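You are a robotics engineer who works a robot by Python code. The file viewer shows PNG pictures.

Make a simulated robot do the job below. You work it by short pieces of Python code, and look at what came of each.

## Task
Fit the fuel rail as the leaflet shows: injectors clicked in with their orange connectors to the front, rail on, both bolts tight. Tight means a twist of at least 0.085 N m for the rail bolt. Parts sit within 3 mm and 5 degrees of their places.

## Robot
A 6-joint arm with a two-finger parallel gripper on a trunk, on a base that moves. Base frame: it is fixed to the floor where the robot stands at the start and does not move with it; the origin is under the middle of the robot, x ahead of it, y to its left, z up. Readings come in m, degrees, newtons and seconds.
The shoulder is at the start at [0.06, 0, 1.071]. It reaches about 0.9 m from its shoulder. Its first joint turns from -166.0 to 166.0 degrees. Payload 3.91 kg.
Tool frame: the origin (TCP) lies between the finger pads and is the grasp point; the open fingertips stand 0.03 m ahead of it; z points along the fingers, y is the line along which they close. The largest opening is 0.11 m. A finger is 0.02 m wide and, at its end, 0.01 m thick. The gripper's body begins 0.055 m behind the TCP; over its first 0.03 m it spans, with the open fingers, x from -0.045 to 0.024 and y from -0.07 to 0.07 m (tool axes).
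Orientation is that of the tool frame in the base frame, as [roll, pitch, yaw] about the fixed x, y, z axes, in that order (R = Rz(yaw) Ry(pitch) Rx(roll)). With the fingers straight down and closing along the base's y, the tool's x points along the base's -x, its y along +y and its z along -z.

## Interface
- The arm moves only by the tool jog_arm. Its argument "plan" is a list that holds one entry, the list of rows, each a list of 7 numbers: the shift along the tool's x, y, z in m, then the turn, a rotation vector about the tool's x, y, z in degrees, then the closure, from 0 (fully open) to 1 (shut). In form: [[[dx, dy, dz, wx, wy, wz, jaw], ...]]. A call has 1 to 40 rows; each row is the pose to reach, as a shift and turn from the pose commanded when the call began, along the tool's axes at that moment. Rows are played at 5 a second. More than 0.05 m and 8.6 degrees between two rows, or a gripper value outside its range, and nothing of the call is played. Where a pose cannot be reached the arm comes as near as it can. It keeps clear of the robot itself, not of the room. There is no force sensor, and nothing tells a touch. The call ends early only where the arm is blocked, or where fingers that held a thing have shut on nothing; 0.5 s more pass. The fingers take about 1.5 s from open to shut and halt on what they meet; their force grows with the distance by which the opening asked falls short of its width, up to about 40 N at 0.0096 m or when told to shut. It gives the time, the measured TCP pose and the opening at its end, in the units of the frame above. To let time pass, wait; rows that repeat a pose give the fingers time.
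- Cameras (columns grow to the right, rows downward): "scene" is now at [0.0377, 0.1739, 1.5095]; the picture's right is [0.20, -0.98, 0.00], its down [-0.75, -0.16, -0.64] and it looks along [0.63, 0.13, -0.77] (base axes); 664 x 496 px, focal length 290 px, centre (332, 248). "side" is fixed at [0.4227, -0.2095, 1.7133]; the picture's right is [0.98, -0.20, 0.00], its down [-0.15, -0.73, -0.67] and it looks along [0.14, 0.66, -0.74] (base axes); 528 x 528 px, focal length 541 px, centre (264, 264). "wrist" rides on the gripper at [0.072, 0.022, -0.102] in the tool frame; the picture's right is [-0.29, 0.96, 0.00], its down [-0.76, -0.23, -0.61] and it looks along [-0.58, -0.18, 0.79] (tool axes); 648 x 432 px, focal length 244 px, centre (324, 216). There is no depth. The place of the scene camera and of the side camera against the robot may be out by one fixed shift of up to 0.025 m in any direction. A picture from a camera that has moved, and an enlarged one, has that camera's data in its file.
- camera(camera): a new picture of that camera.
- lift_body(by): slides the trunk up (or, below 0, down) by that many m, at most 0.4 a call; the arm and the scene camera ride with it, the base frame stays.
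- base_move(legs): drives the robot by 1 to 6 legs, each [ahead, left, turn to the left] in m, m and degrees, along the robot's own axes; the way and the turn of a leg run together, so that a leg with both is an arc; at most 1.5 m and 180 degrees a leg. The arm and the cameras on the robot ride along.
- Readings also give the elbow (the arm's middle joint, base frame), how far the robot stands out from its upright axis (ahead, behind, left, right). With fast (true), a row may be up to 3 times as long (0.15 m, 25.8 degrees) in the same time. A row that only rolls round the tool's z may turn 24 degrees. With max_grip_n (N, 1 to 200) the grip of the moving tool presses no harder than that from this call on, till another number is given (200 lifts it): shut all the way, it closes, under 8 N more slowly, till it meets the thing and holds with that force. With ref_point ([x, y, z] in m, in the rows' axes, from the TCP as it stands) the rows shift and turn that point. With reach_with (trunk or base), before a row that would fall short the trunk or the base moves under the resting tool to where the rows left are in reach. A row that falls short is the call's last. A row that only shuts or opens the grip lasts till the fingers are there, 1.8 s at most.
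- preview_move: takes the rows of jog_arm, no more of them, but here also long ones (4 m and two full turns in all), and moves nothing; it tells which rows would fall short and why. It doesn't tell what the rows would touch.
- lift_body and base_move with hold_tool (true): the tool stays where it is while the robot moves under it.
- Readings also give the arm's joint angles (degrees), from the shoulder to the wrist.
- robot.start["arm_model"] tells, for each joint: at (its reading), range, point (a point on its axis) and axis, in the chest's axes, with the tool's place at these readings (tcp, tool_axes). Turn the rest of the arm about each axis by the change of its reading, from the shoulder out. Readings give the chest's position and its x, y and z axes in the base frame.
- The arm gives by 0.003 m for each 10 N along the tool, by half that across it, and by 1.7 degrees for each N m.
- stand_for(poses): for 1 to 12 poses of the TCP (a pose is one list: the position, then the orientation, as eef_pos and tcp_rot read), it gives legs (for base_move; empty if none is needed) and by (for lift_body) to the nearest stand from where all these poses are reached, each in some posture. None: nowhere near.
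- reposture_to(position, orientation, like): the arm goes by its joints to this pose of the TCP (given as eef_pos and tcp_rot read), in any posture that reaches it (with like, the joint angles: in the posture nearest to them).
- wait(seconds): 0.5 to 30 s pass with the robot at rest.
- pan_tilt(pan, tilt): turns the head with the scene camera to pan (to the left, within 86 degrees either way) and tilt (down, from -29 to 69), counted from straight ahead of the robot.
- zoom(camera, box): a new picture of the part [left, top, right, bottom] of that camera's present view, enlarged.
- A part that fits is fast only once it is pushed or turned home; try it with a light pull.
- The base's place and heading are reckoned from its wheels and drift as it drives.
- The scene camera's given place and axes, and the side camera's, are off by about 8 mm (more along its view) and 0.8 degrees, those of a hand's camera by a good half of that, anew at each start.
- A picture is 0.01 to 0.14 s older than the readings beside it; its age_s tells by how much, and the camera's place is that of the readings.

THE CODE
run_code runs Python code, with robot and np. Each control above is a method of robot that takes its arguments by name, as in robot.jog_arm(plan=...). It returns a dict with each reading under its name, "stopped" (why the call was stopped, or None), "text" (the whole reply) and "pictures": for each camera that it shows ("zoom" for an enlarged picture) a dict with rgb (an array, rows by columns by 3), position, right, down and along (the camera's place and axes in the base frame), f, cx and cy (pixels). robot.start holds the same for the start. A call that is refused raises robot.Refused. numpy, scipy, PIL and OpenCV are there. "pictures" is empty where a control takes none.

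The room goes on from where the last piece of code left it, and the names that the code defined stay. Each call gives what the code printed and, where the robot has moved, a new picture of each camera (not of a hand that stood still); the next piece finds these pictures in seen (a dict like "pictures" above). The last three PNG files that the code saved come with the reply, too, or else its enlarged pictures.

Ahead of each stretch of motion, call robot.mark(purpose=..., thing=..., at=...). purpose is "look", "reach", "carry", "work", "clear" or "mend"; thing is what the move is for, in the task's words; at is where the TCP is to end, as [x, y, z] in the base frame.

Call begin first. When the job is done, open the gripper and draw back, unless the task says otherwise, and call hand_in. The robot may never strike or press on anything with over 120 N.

Request:
begin()

```text
The code runs in /workdir/runs/start0.
t: 0.0
eef_pos: [0.3867, 0.0682, 1.2017]
tcp_rot: [180.0, 0.0, 180.0]
width: 0.11
joint angles: [-11.7, 4.1, 0.0, 85.9, 0.0, 90.0, 11.7]
elbow: [0.0562, -0.0003, 1.4328]
trunk travel left (down, up): [-0.511, 0.079]
robot x, y, heading: [-0.0032, -0.001, 0.1]
stands out: [0.431, 0.296, 0.296, 0.296]
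chest position: [0.0, 0.0011, 1.0713]
chest axes: [[1.0, 0.0, -0.0002], [0.0, 1.0, -0.0006], [0.0002, 0.0006, 1.0]]
head pan, tilt: [11.7, 50.3]
at 0 s; pictures: scene, wrist, side
```

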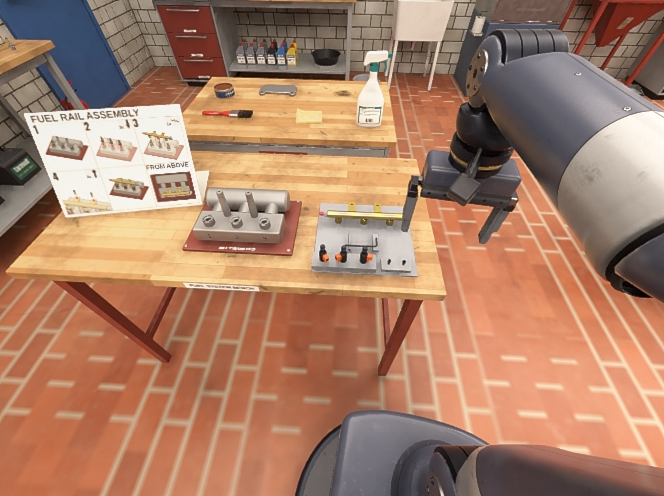

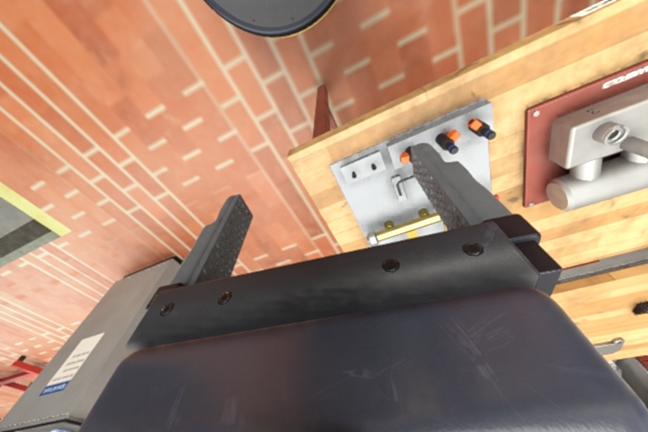

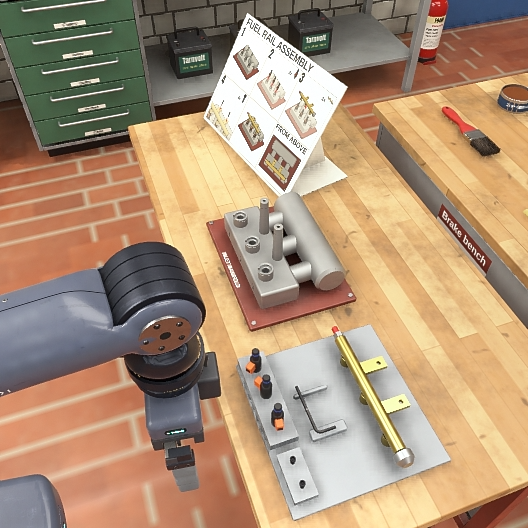

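```python
from PIL import Image
import json
print({k:v for k,v in robot.start.items() if k not in('pictures','text')})
def save(p,name,scale=1):
    im=Image.fromarray(np.asarray(p['rgb']).astype(np.uint8))
    if scale!=1: im=im.resize((int(im.width*scale),int(im.height*scale)),Image.LANCZOS)
    im.save(name)
def zoom(cam,box,name=None,scale=1):
    r=robot.zoom(camera=cam,box=box); p=r['pictures']['zoom']
    if name: save(p,name,scale)
    return p
z1=zoom('scene',[20,95,215,225],'a.png',1.5)
print({k:(v if k!='rgb' else v.shape) for k,v in z1.items()})
z2=zoom('side',[190,5,380,195],'b.png',1.6)
for c,p in robot.start['pictures'].items(): print(c,{k:(v if k!='rgb' else v.shape) for k,v in p.items()})
```

```text
{'stopped': None, 't': 0.0, 'eef_pos': [0.3867, 0.0682, 1.2017], 'tcp_rot': [180.0, 0.0, 180.0], 'width': 0.11, 'joint angles': [-11.7, 4.1, 0.0, 85.9, 0.0, 90.0, 11.7], 'elbow': [0.0562, -0.0003, 1.4328], 'trunk travel left (down, up)': [-0.511, 0.079], 'robot x, y, heading': [-0.0032, -0.001, 0.1], 'stands out': [0.431, 0.296, 0.296, 0.296], 'chest position': [0.0, 0.0011, 1.0713], 'chest axes': [[1.0, 0.0, -0.0002], [0.0, 1.0, -0.0006], [0.0002, 0.0006, 1.0]], 'head pan, tilt': [11.7, 50.3], 'arm_model': {'at': [-11.72, 4.15, 0.0, 85.89, 0.0, 89.96, 11.73], 'range': [[-164.0, 164.0], [-84.0, 118.0], [0.0, 0.0], [2.0, 152.0], [-164.0, 164.0], [-115.0, 115.0], [-172.0, 172.0]], 'point': [[0.0598, -0.0005, -0.1655], [0.0598, -0.0006, 0.0002], [0.0675, 0.0009, 0.1091], [0.0562, -0.0015, 0.3654], [0.1614, 0.0203, 0.3354], [0.3851, 0.0667, 0.3353], [0.3852, 0.0668, 0.2653]], 'axis': [[0.0002, 0.0006, -1.0], [-0.2031, 0.9791, 0.0005], [0.0, 0.0, 0.0], [-0.2031, 0.9791, 0.0005], [0.9791, 0.2031, -0.0003], [-0.2031, 0.9791, 0.0005], [0.0003, 0.0006, -1.0]], 'slides':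 [False, False, False, False, False, False, False], 'tcp': [0.3852, 0.0668, 0.1303], 'tool_axes': [[-1.0, 0.0002, -0.0003], [0.0002, 1.0, 0.0006], [0.0003, 0.0006, -1.0]]}}
{'position': array([0.0377, 0.1739, 1.5095]), 'right': array([ 2.030e-01, -9.792e-01,  5.000e-04]), 'down': array([-0.7535, -0.1566, -0.6386]), 'along': array([ 0.6253,  0.1293, -0.7696]), 'f': 987.2, 'cx': 1062.4, 'cy': 547.7, 'age_s': 0.041, 'rgb': (496, 664, 3)}
scene {'position': array([0.0377, 0.1739, 1.5095]), 'right': array([ 2.030e-01, -9.792e-01,  5.000e-04]), 'down': array([-0.7535, -0.1566, -0.6386]), 'along': array([ 0.6253,  0.1293, -0.7696]), 'f': 289.9, 'cx': 332.0, 'cy': 248.0, 'age_s': 0.041, 'rgb': (496, 664, 3)}
wrist {'position': array([0.312 , 0.09  , 1.3025]), 'right': array([ 2.909e-01,  9.568e-01, -8.000e-04]), 'down': array([ 0.7586, -0.2301,  0.6096]), 'along': array([ 0.5831, -0.1779, -0.7927]), 'f': 243.7, 'cx': 324.0, 'cy': 216.0, 'age_s': 0.043, 'rgb': (432, 648, 3)}
side {'position': array([ 0.4227, -0.2095,  1.7133]), 'right': array([ 0.9789, -0.2044,  0.    ]), 'down': array([-0.1516, -0.7263, -0.6705]), 'along': array([ 0.137 ,  0.6563, -0.7419]), 'f': 541.2, 'cx': 264.0, 'cy': 264.0, 'age_s': 0.093, 'rgb': (528, 528, 3)}
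at 0 s; pictures: a.png, b.png
```

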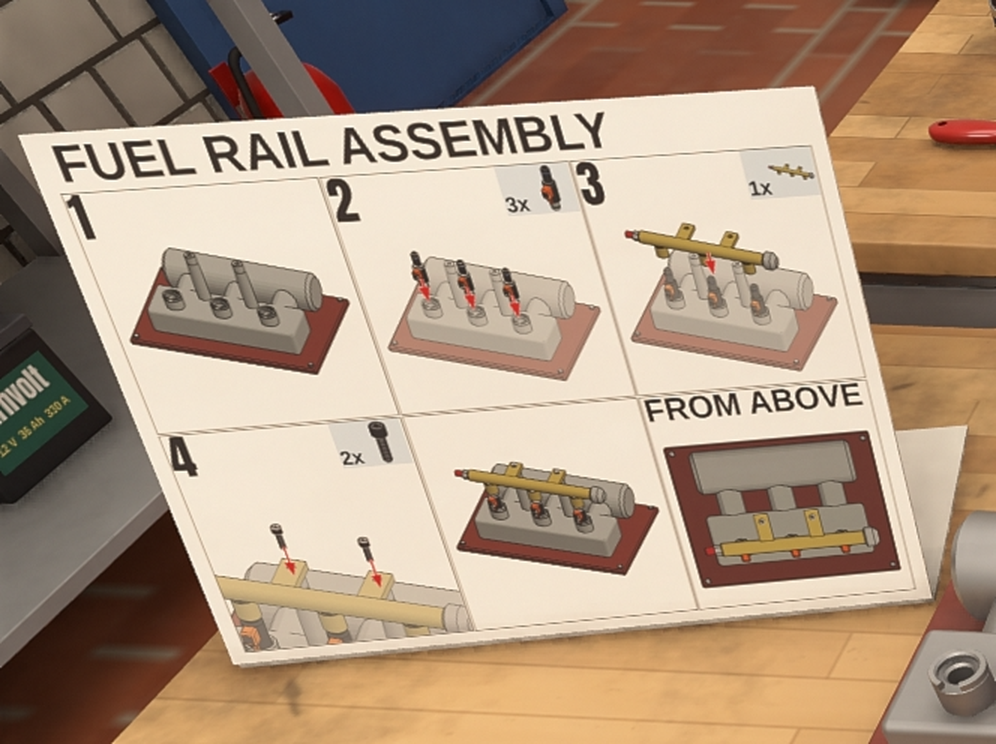

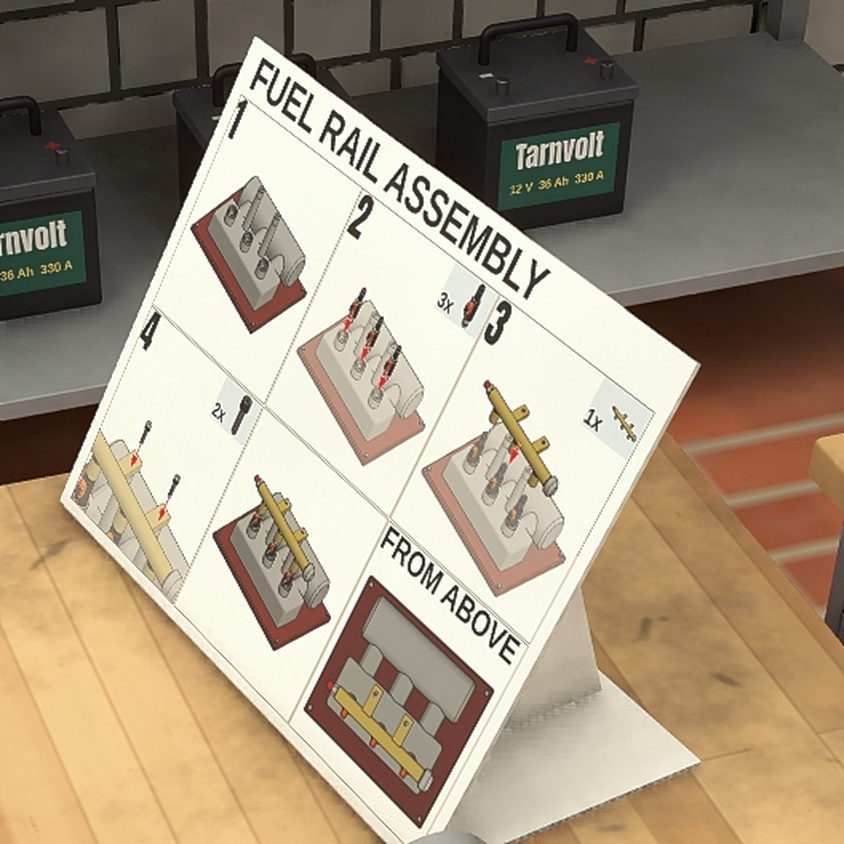

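```python
zs_tray=zoom('scene',[305,190,425,280],'a.png',1.6)
zd_tray=zoom('side',[230,310,460,525],'b.png',2)
zs_man=zoom('scene',[180,175,305,265],'c.png',1.6)
```

```text
at 0 s; pictures: a.png, b.png, c.png
```

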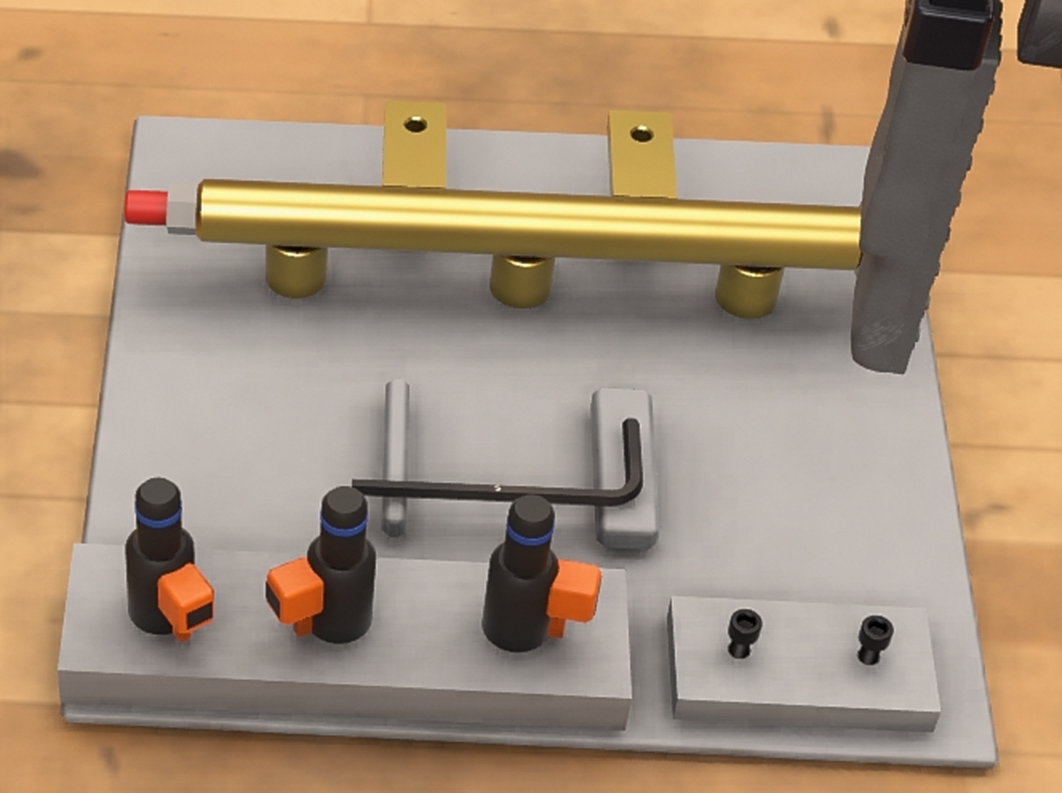

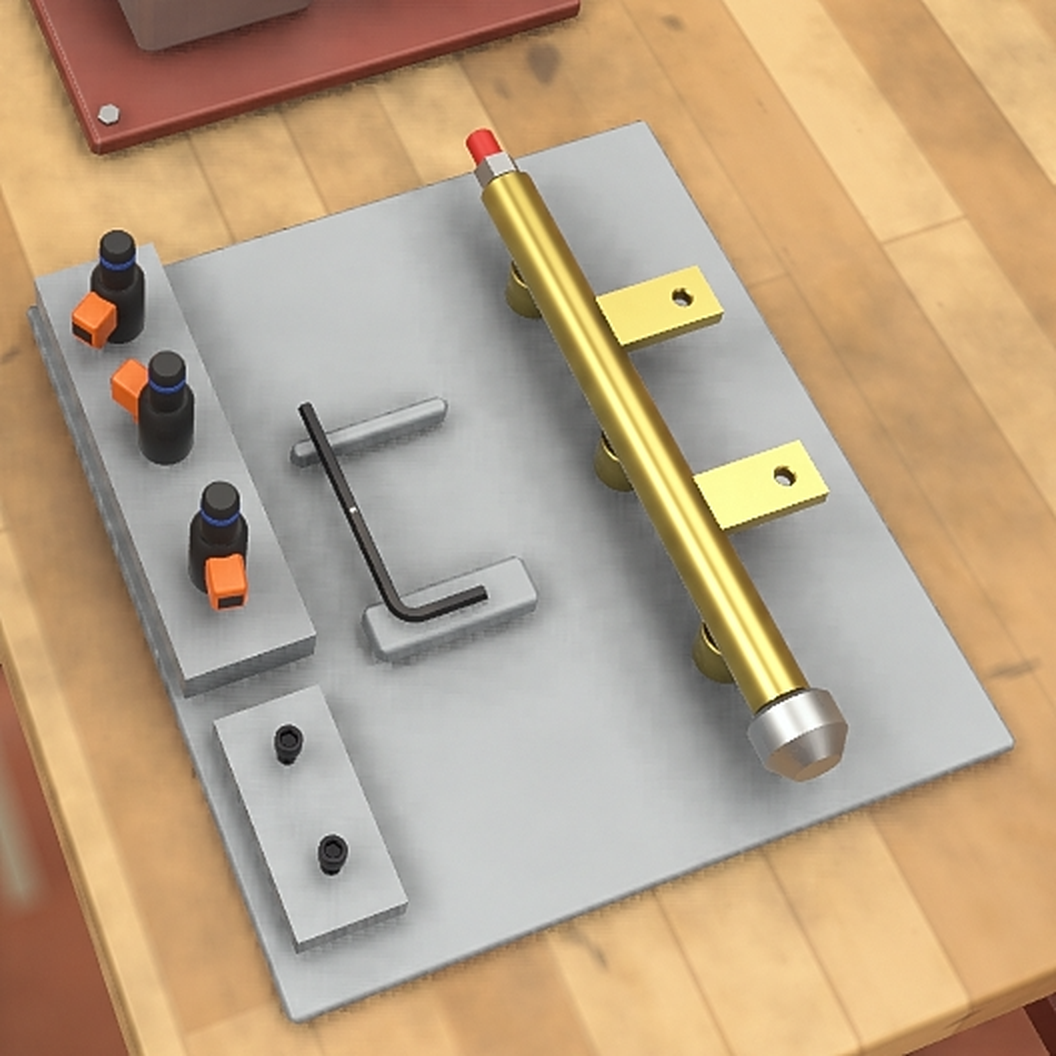

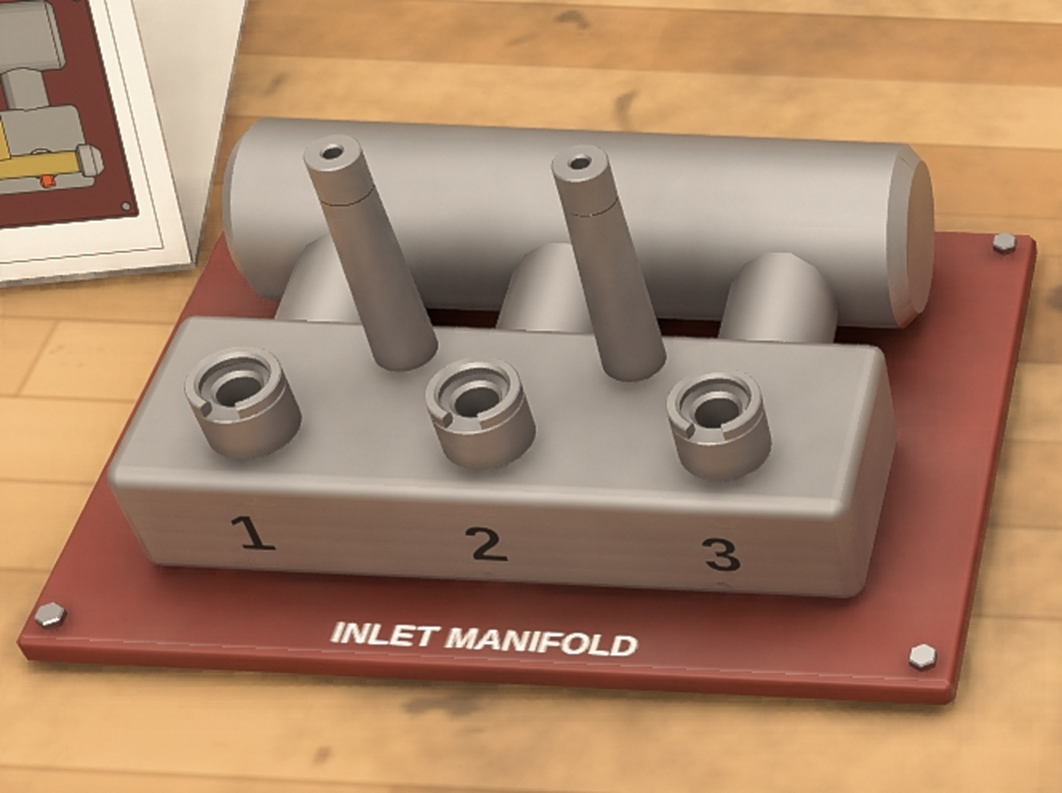

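```python
zd_man=zoom('side',[200,180,365,340],'a.png',2)
z=zoom('scene',[50,170,130,230],'b.png',1.5)
z=zoom('scene',[100,160,205,220],'c.png',1.5)
```

```text
at 0 s; pictures: a.png, b.png, c.png
```

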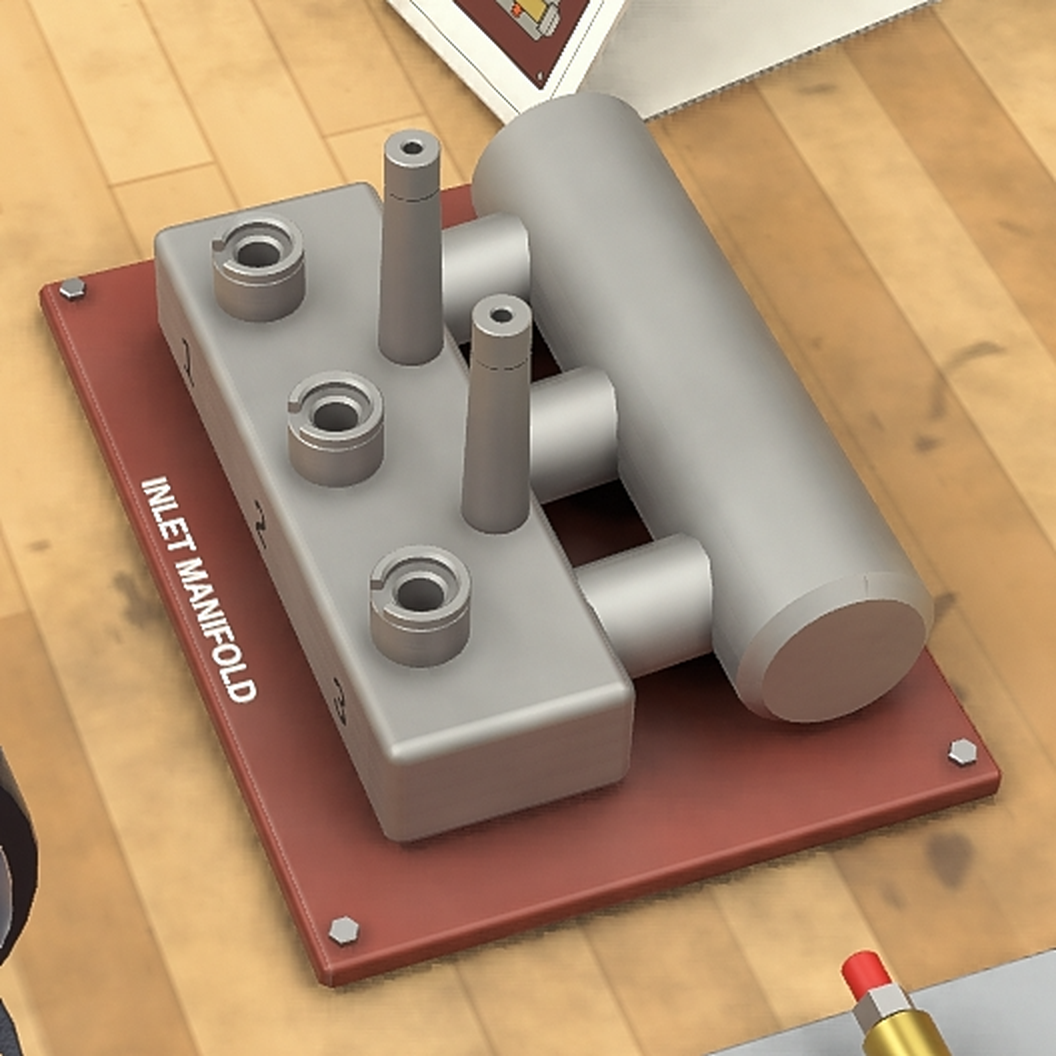

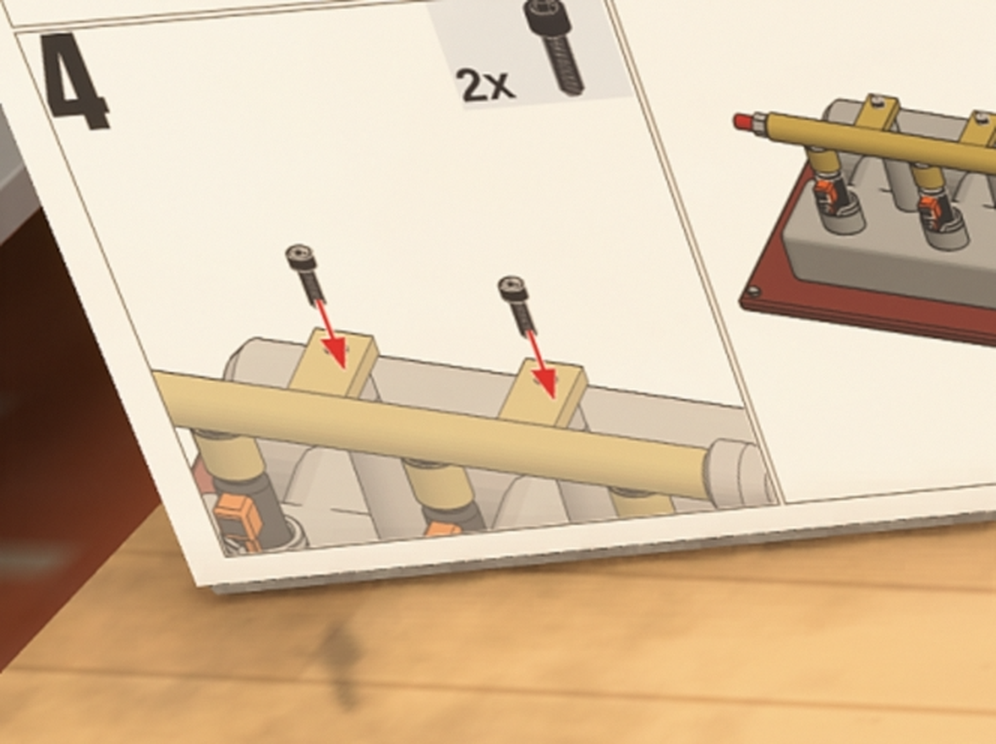

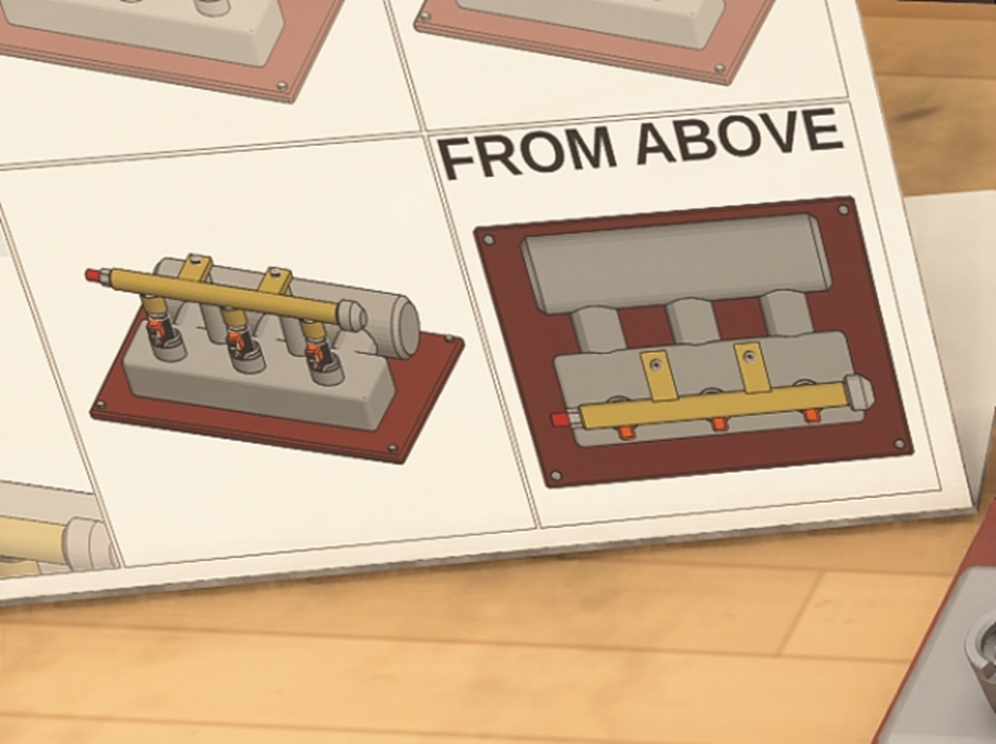

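```python
zw_tray=zoom('wrist',[325,90,505,250],'a.png',1.7)
zw_man=zoom('wrist',[498,60,648,220],'b.png',1.7)
z=zoom('scene',[85,110,190,165],'c.png',1.5)
for z in (zw_tray,zw_man,zs_tray,zd_tray,zs_man,zd_man): print(z['f'],z['cx'],z['cy'],z['rgb'].shape)
```

```text
658.0 78.3 340.2 (432, 648, 3)
658.0 -226.8 421.2 (432, 648, 3)
1597.8 150.1 319.6 (496, 664, 3)
1242.4 78.1 -78.1 (528, 528, 3)
1540.1 807.4 396.7 (496, 664, 3)
1731.8 204.8 276.8 (528, 528, 3)
at 0 s; pictures: a.png, b.png, c.png
```

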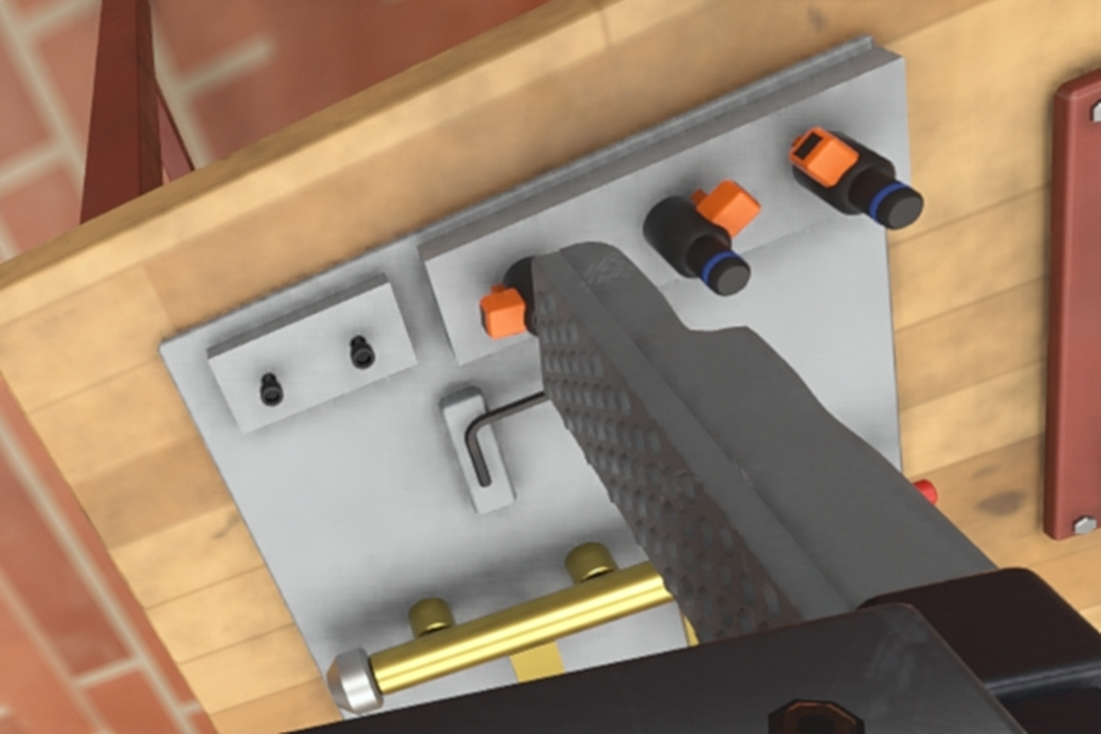

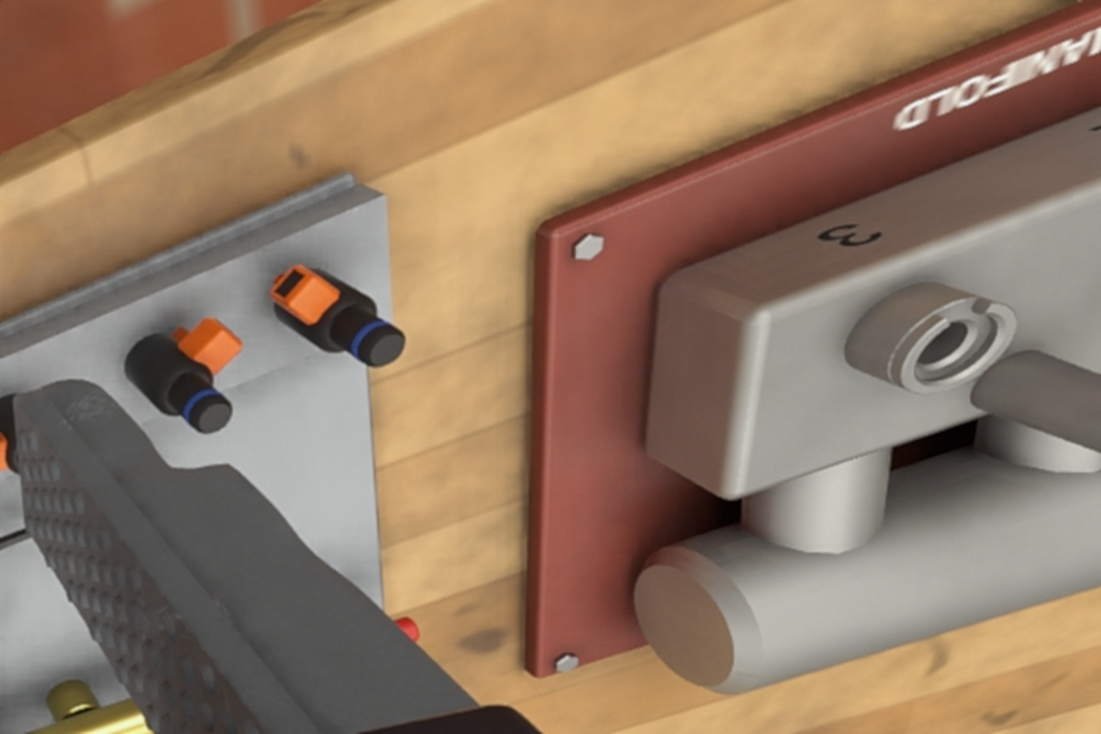

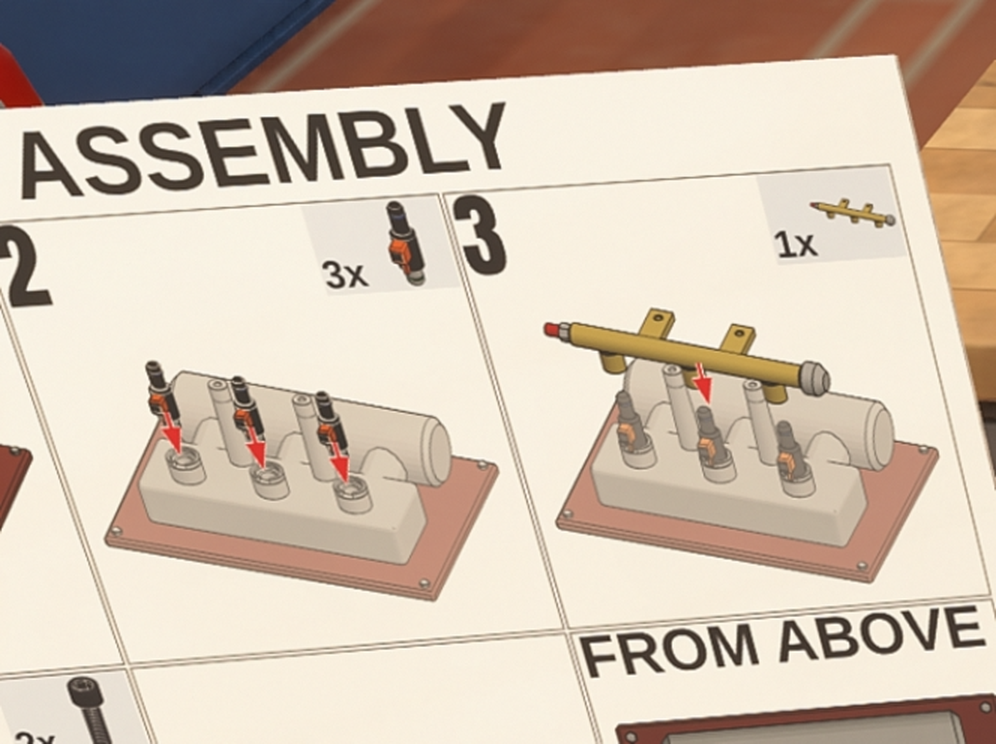

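```python
from scipy.spatial.transform import Rotation as Rot
from scipy.optimize import least_squares
import cv2
np.set_printoptions(precision=4,suppress=True,linewidth=160)
def camR(p): return np.array([p['right'],p['down'],p['along']]).T
def orth(M):
    U,S,Vt=np.linalg.svd(M); return U@Vt
OBS=[]  # (name, camkey, pos, R, xn, yn, sigma)
def add(p,key,scale,d,sig=1.5):
    for n,(u,v) in d.items():
        OBS.append((n,key,np.array(p['position']),orth(camR(p)),(u/scale-p['cx'])/p['f'],(v/scale-p['cy'])/p['f'],sig/scale/p['f']))
add(zs_tray,'scene',1.6,dict(A=(158,491),B=(344,500),C=(532,509),b1=(745,620),b2=(876,626),t1=(415,124),t2=(642,133),trBL=(137,117),trFR=(996,764),iBL=(74,543),iFL=(59,670),iFR=(631,699),iBR=(626,570),bBL=(671,596),bBR=(929,608),bFR=(939,713),bFL=(677,700)))
add(zd_tray,'side',2,dict(A=(117,242),B=(166,364),C=(220,494),b1=(288,738),b2=(333,848),t1=(682,297),t2=(785,476),trBL=(642,121),trFR=(295,1019),iBL=(152,243),iFL=(35,278),iFR=(185,680),iBR=(315,635),bBL=(319,685),bFL=(213,721),bFR=(298,944),bBR=(408,902)))
add(zw_tray,'wrist',1.7,dict(A=(904,209),B=(732,277),b1=(363,357),b2=(271,395),trFR=(161,347),iFL=(905,57),iFR=(425,262),iBR=(459,365),bFL=(390,282),bBL=(417,364),bBR=(243,433),bFR=(209,359)))
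add(zs_man,'scene',1.6,dict(p1=(332,153),p2=(580,163),hFL=(49,613),hFR=(922,655),hBR=(1004,241),s1=(234,379),s2=(474,390),s3=(715,402)))
add(zd_man,'side',2,dict(p1=(412,148),p2=(502,315),hFL=(72,287),hFR=(343,929),hBR=(963,750),s1=(258,245),s2=(335,405),s3=(420,583)))
add(zw_man,'wrist',1.7,dict(hFR=(589,247),hBR=(568,663),s3=(958,346)))
CAL={k:np.zeros(6) for k in('scene','side','wrist')}
def corr(key,pos,R,c=None):
    c=CAL[key] if c is None else c
    return pos+R@c[:3], R@Rot.from_rotvec(c[3:]).as_matrix()
def tri(obs):
    A=np.zeros((3,3));b=np.zeros(3)
    for o in obs:
        P,R=corr(o[1],o[2],o[3]); d=R@np.array([o[4],o[5],1]);d/=np.linalg.norm(d)
        M=np.eye(3)-np.outer(d,d);A+=M;b+=M@P
    return np.linalg.solve(A,b)
LEVEL=[['A','B','C'],['b1','b2'],['t1','t2'],['trBL','trFR'],['iBL','iFL','iFR','iBR'],['bBL','bFL','bFR','bBR'],['p1','p2'],['hFL','hFR','hBR'],['s1','s2','s3']]
def bundle(verbose=True):
    global PT,COV
    names=sorted({o[0] for o in OBS if sum(q[0]==o[0] for q in OBS)>1})
    obs=[o for o in OBS if o[0] in names]
    keys=list(CAL)
    x0=np.concatenate([CAL[k] for k in keys]+[tri([o for o in obs if o[0]==n]) for n in names])
    nk=6*len(keys)
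    def res(x):
        C={k:x[6*i:6*i+6] for i,k in enumerate(keys)}
        X={n:x[nk+3*i:nk+3*i+3] for i,n in enumerate(names)}
        r=[]
        for o in obs:
            P,R=corr(o[1],o[2],o[3],C[o[1]]); q=R.T@(X[o[0]]-P)
            r+=[(q[0]/q[2]-o[4])/o[6],(q[1]/q[2]-o[5])/o[6]]
        for k in keys:
            s=(0.003,np.radians(.35)) if k=='wrist' else (0.015,np.radians(.7))
            r+=list(C[k][:3]/s[0])+list(C[k][3:]/s[1])
        for g in LEVEL:
            g=[n for n in g if n in X]
            if len(g)>1:
                m=np.mean([X[n][2] for n in g]); r+=[(X[n][2]-m)/0.0002 for n in g]
        return np.array(r)
    s=least_squares(res,x0,x_scale=0.001)
    for i,k in enumerate(keys): CAL[k]=s.x[6*i:6*i+6]
    PT={n:s.x[nk+3*i:nk+3*i+3] for i,n in enumerate(names)}
    COV=np.linalg.inv(s.jac.T@s.jac); sd=np.sqrt(np.diag(COV))
    if verbose:
        print('rms',np.sqrt(np.mean(s.fun[:2*len(obs)]**2)))
        for k in keys: print(k,CAL[k][:3]*1000,np.degrees(CAL[k][3:]))
        for i,n in enumerate(names): print(n,PT[n],sd[nk+3*i:nk+3*i+3]*1000)
        for i,o in enumerate(obs):
            if np.hypot(*s.fun[2*i:2*i+2])>2.5: print('res',o[0],o[1],s.fun[2*i:2*i+2])
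bundle()
```

```text
rms 0.4399411810811637
scene [-0.8401 -3.1742  6.3142] [-0.1536  0.0609 -0.1936]
side [ -5.8007 -10.7975  -4.1471] [-0.2606 -0.0355 -0.6553]
wrist [-0.341  -0.1521  0.261 ] [ 0.233  -0.0424  0.1413]
A [0.5082 0.2957 0.9351] [ 6.0339  6.3422 10.0815]
B [0.5161 0.2419 0.9351] [ 6.1541  5.2716 10.0816]
C [0.5244 0.1882 0.9351] [ 6.3089  4.3817 10.0818]
b1 [0.5347 0.1195 0.8867] [ 6.5415  3.7064 11.2232]
b2 [0.5407 0.0804 0.8867] [ 6.6666  3.5861 11.223 ]
bBL [0.5519 0.1417 0.8715] [ 6.9281  3.9443 11.5752]
bBR [0.5633 0.063  0.8716] [ 7.1672  3.6757 11.5749]
bFL [0.5124 0.1362 0.8715] [ 6.0877  3.831  11.575 ]
bFR [0.524  0.0578 0.8715] [ 6.3242  3.6287 11.5747]
hBR [0.7286 0.4305 0.8698] [11.1727  9.6802 11.6756]
hFL [0.4809 0.6928 0.8699] [ 6.3099 15.8447 11.676 ]
hFR [0.5245 0.4    0.8699] [ 6.5512  8.7654 11.6729]
iBL [0.5286 0.3288 0.8779] [ 6.556   7.1548 11.4277]
iBR [0.5539 0.1572 0.8779] [ 6.9742  4.0898 11.4272]
iFL [0.48   0.3216 0.8779] [ 5.5604  6.9588 11.427 ]
iFR [0.5052 0.1501 0.8779] [ 5.9396  3.9368 11.427 ]
p1 [0.584  0.5983 1.0001] [ 8.0031 13.3197  8.6674]
p2 [0.5958 0.5197 1.0001] [ 8.1215 11.4222  8.6663]
s1 [0.539  0.6313 0.9366] [ 7.1961 14.1978 10.0927]
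s2 [0.5506 0.5529 0.9366] [ 7.2774 12.281  10.0921]
s3 [0.562  0.4743 0.9366] [ 7.3733 10.4098 10.0902]
t1 [0.7206 0.2526 0.8994] [10.7864  5.8854 10.9858]
t2 [0.7324 0.1739 0.8994] [11.0246  4.6545 10.986 ]
trBL [0.7481 0.3609 0.8584] [11.5657  8.192  11.9154]
trFR [0.5188 0.0383 0.8583] [ 6.2247  3.7468 11.9123]
at 0 s; pictures: none, as the robot has not moved
```

```python
zs_g=zoom('scene',[390,150,530,255],'a.png',1.6)
zd_g=zoom('side',[130,395,240,505],'b.png',2)
zw_g=zoom('wrist',[170,110,530,350],'c.png',1.7)
poses=[[*PT[n][:2],z,180,0,188.4] for n,z in (('s1',1.0),('s1',1.1),('p1',1.08),('b2',0.91),('A',0.94))]+[[0.685,0.21,0.91,180,0,98.4]]
print(robot.stand_for(poses=poses)['text'])
def ray(p,key,u,v,scale=1):
    P,R=corr(key,np.array(p['position']),orth(camR(p)))
    d=R@np.array([(u/scale-p['cx'])/p['f'],(v/scale-p['cy'])/p['f'],1]); return P,d/np.linalg.norm(d)
def onz(p,key,u,v,z,scale=1):
    P,d=ray(p,key,u,v,scale); return P+d*(z-P[2])/d[2]
def proj(p,key,X,scale=1):
    P,R=corr(key,np.array(p['position']),orth(camR(p)))
    q=(np.asarray(X)-P)@R
    return np.stack([q[...,0]/q[...,2]*p['f']+p['cx'],q[...,1]/q[...,2]*p['f']+p['cy']],-1)*scale
S0=robot.start['pictures']
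for uv in((7,272),(446,292),(416,159)): print(onz(S0['scene'],'scene',*uv,0.854))
for uv in((168,361),(382,376)): print('leg',onz(S0['scene'],'scene',*uv,0.0))
```

```text
legs: [[0.15, 0.3, 0.0]]
by: 0.0
[0.3051 1.1314 0.854 ]
[ 0.488  -0.0359  0.854 ]
[1.0821 0.055  0.854 ]
leg [0.3588 1.0893 0.    ]
leg [0.5105 0.016  0.    ]
at 0 s; pictures: scene, wrist, side, a.png, b.png, c.png
```

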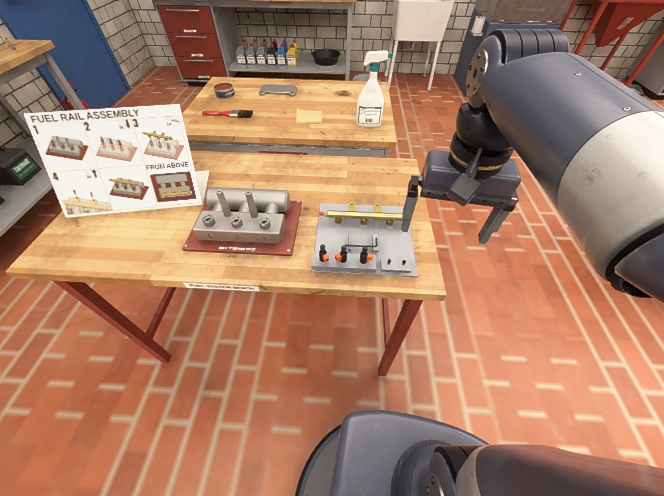

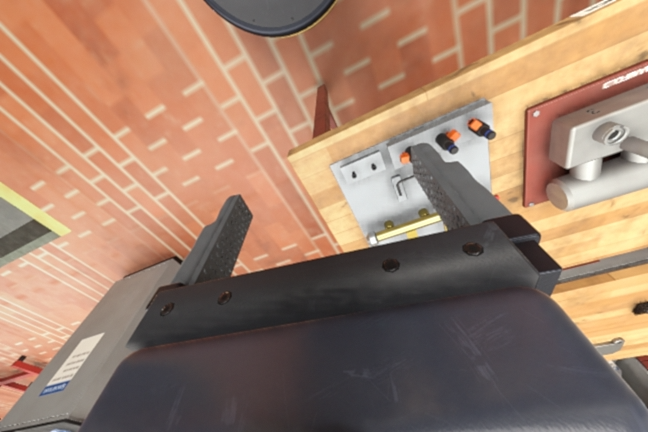

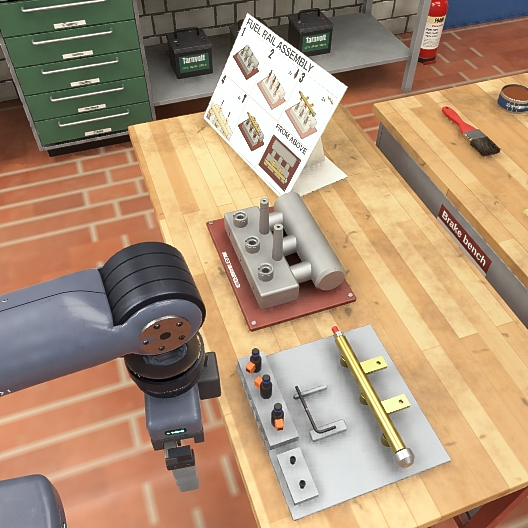

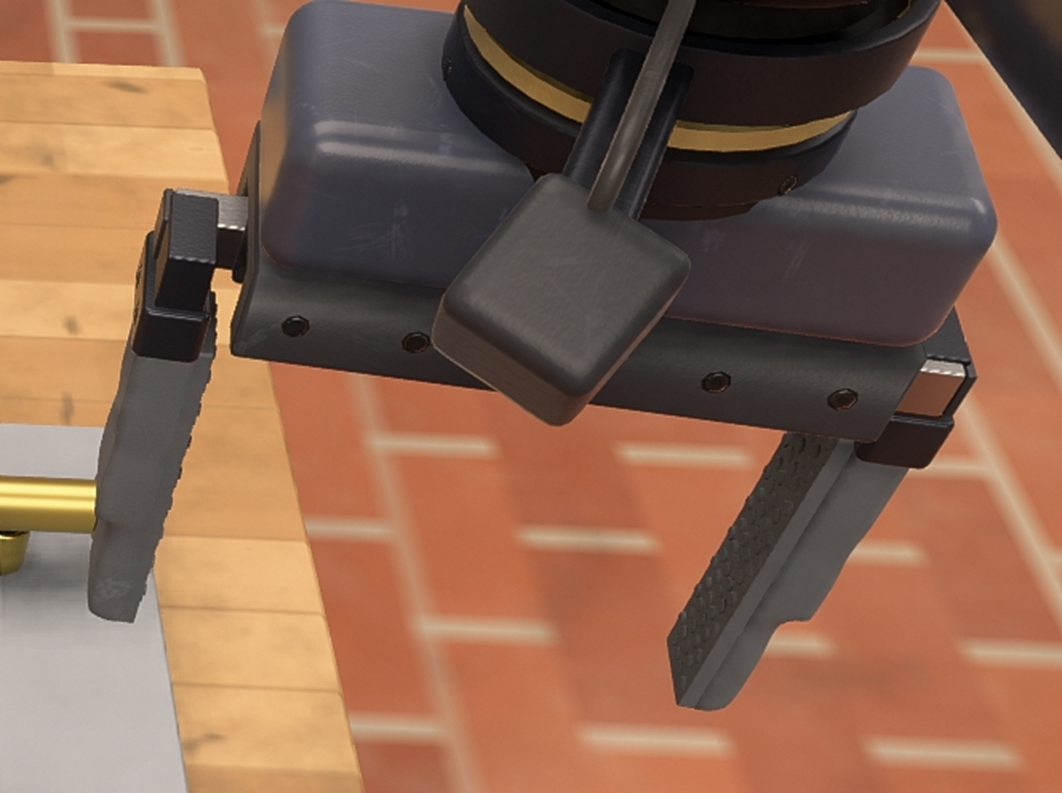

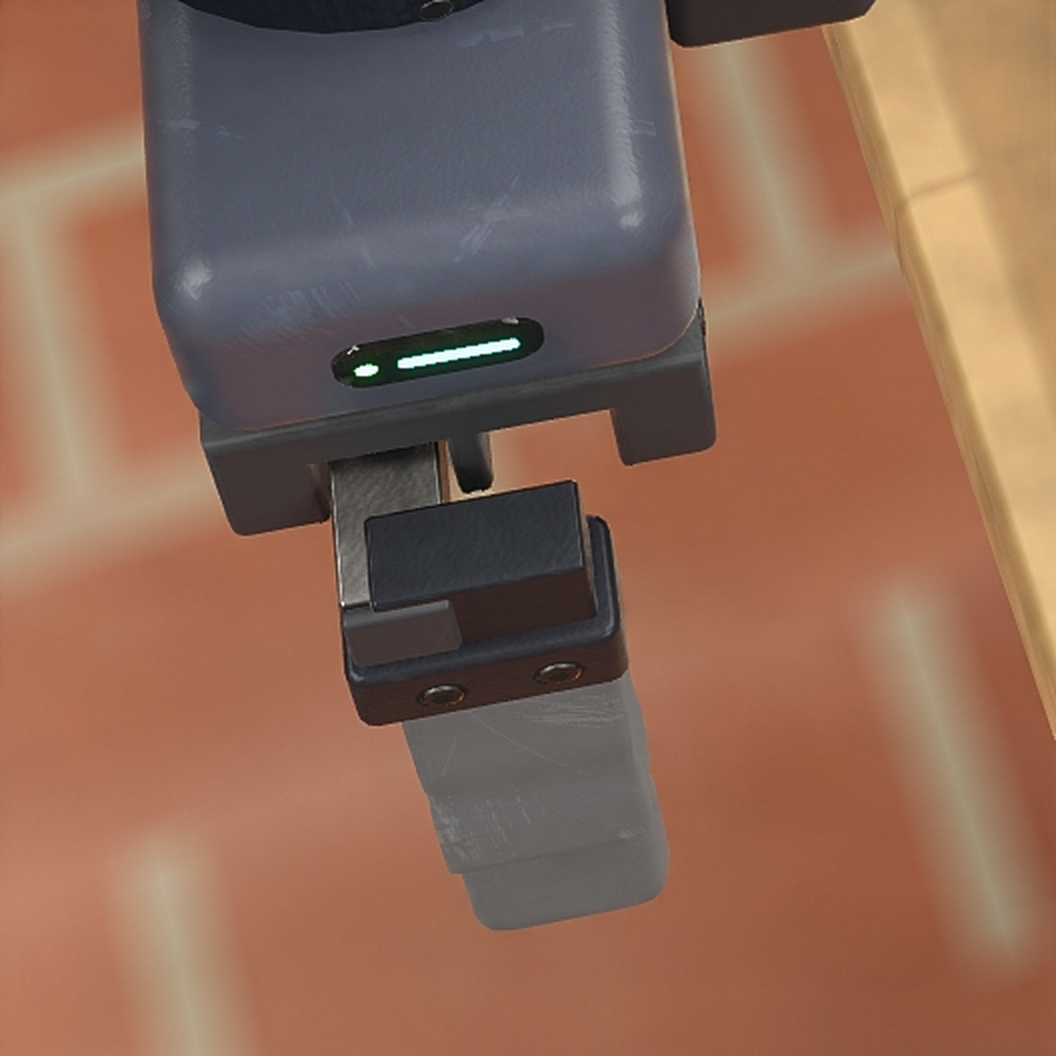

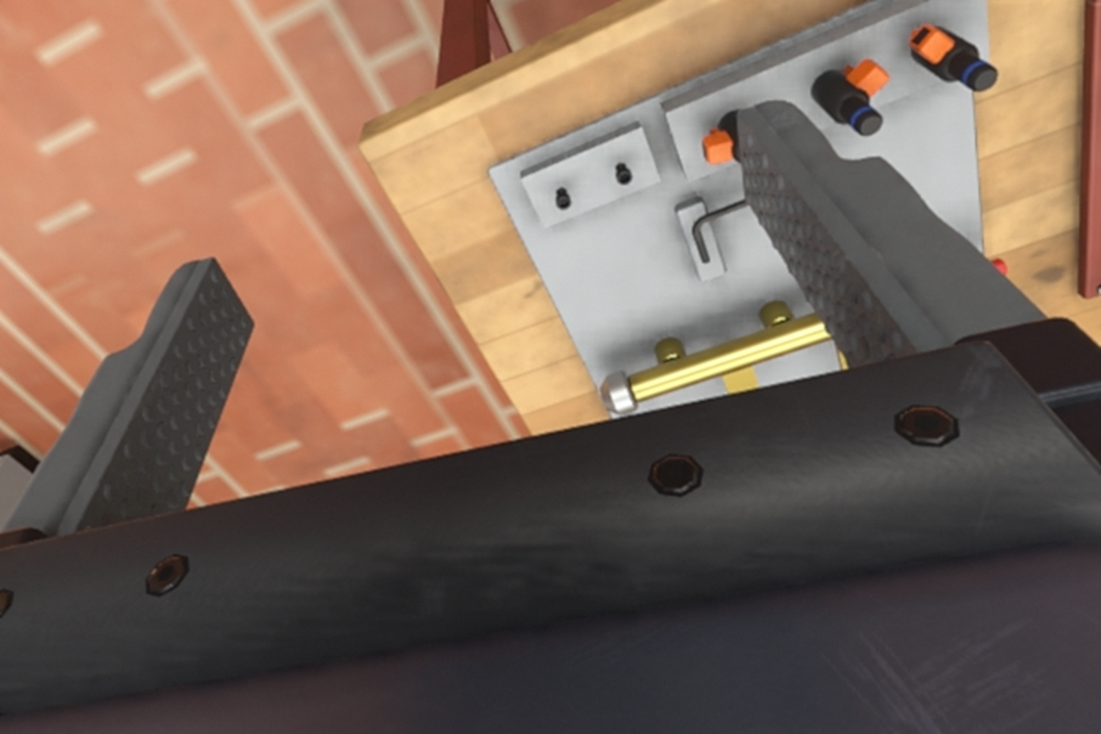

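```python
z0_inj=zoom('scene',[305,215,416,298],'a.png',2)
zd_inj=zoom('side',[222,343,310,431],'b.png',2)
zd_bolt=zoom('side',[270,410,358,498],'c.png',2)
```

```text
at 0 s; pictures: a.png, b.png, c.png
```

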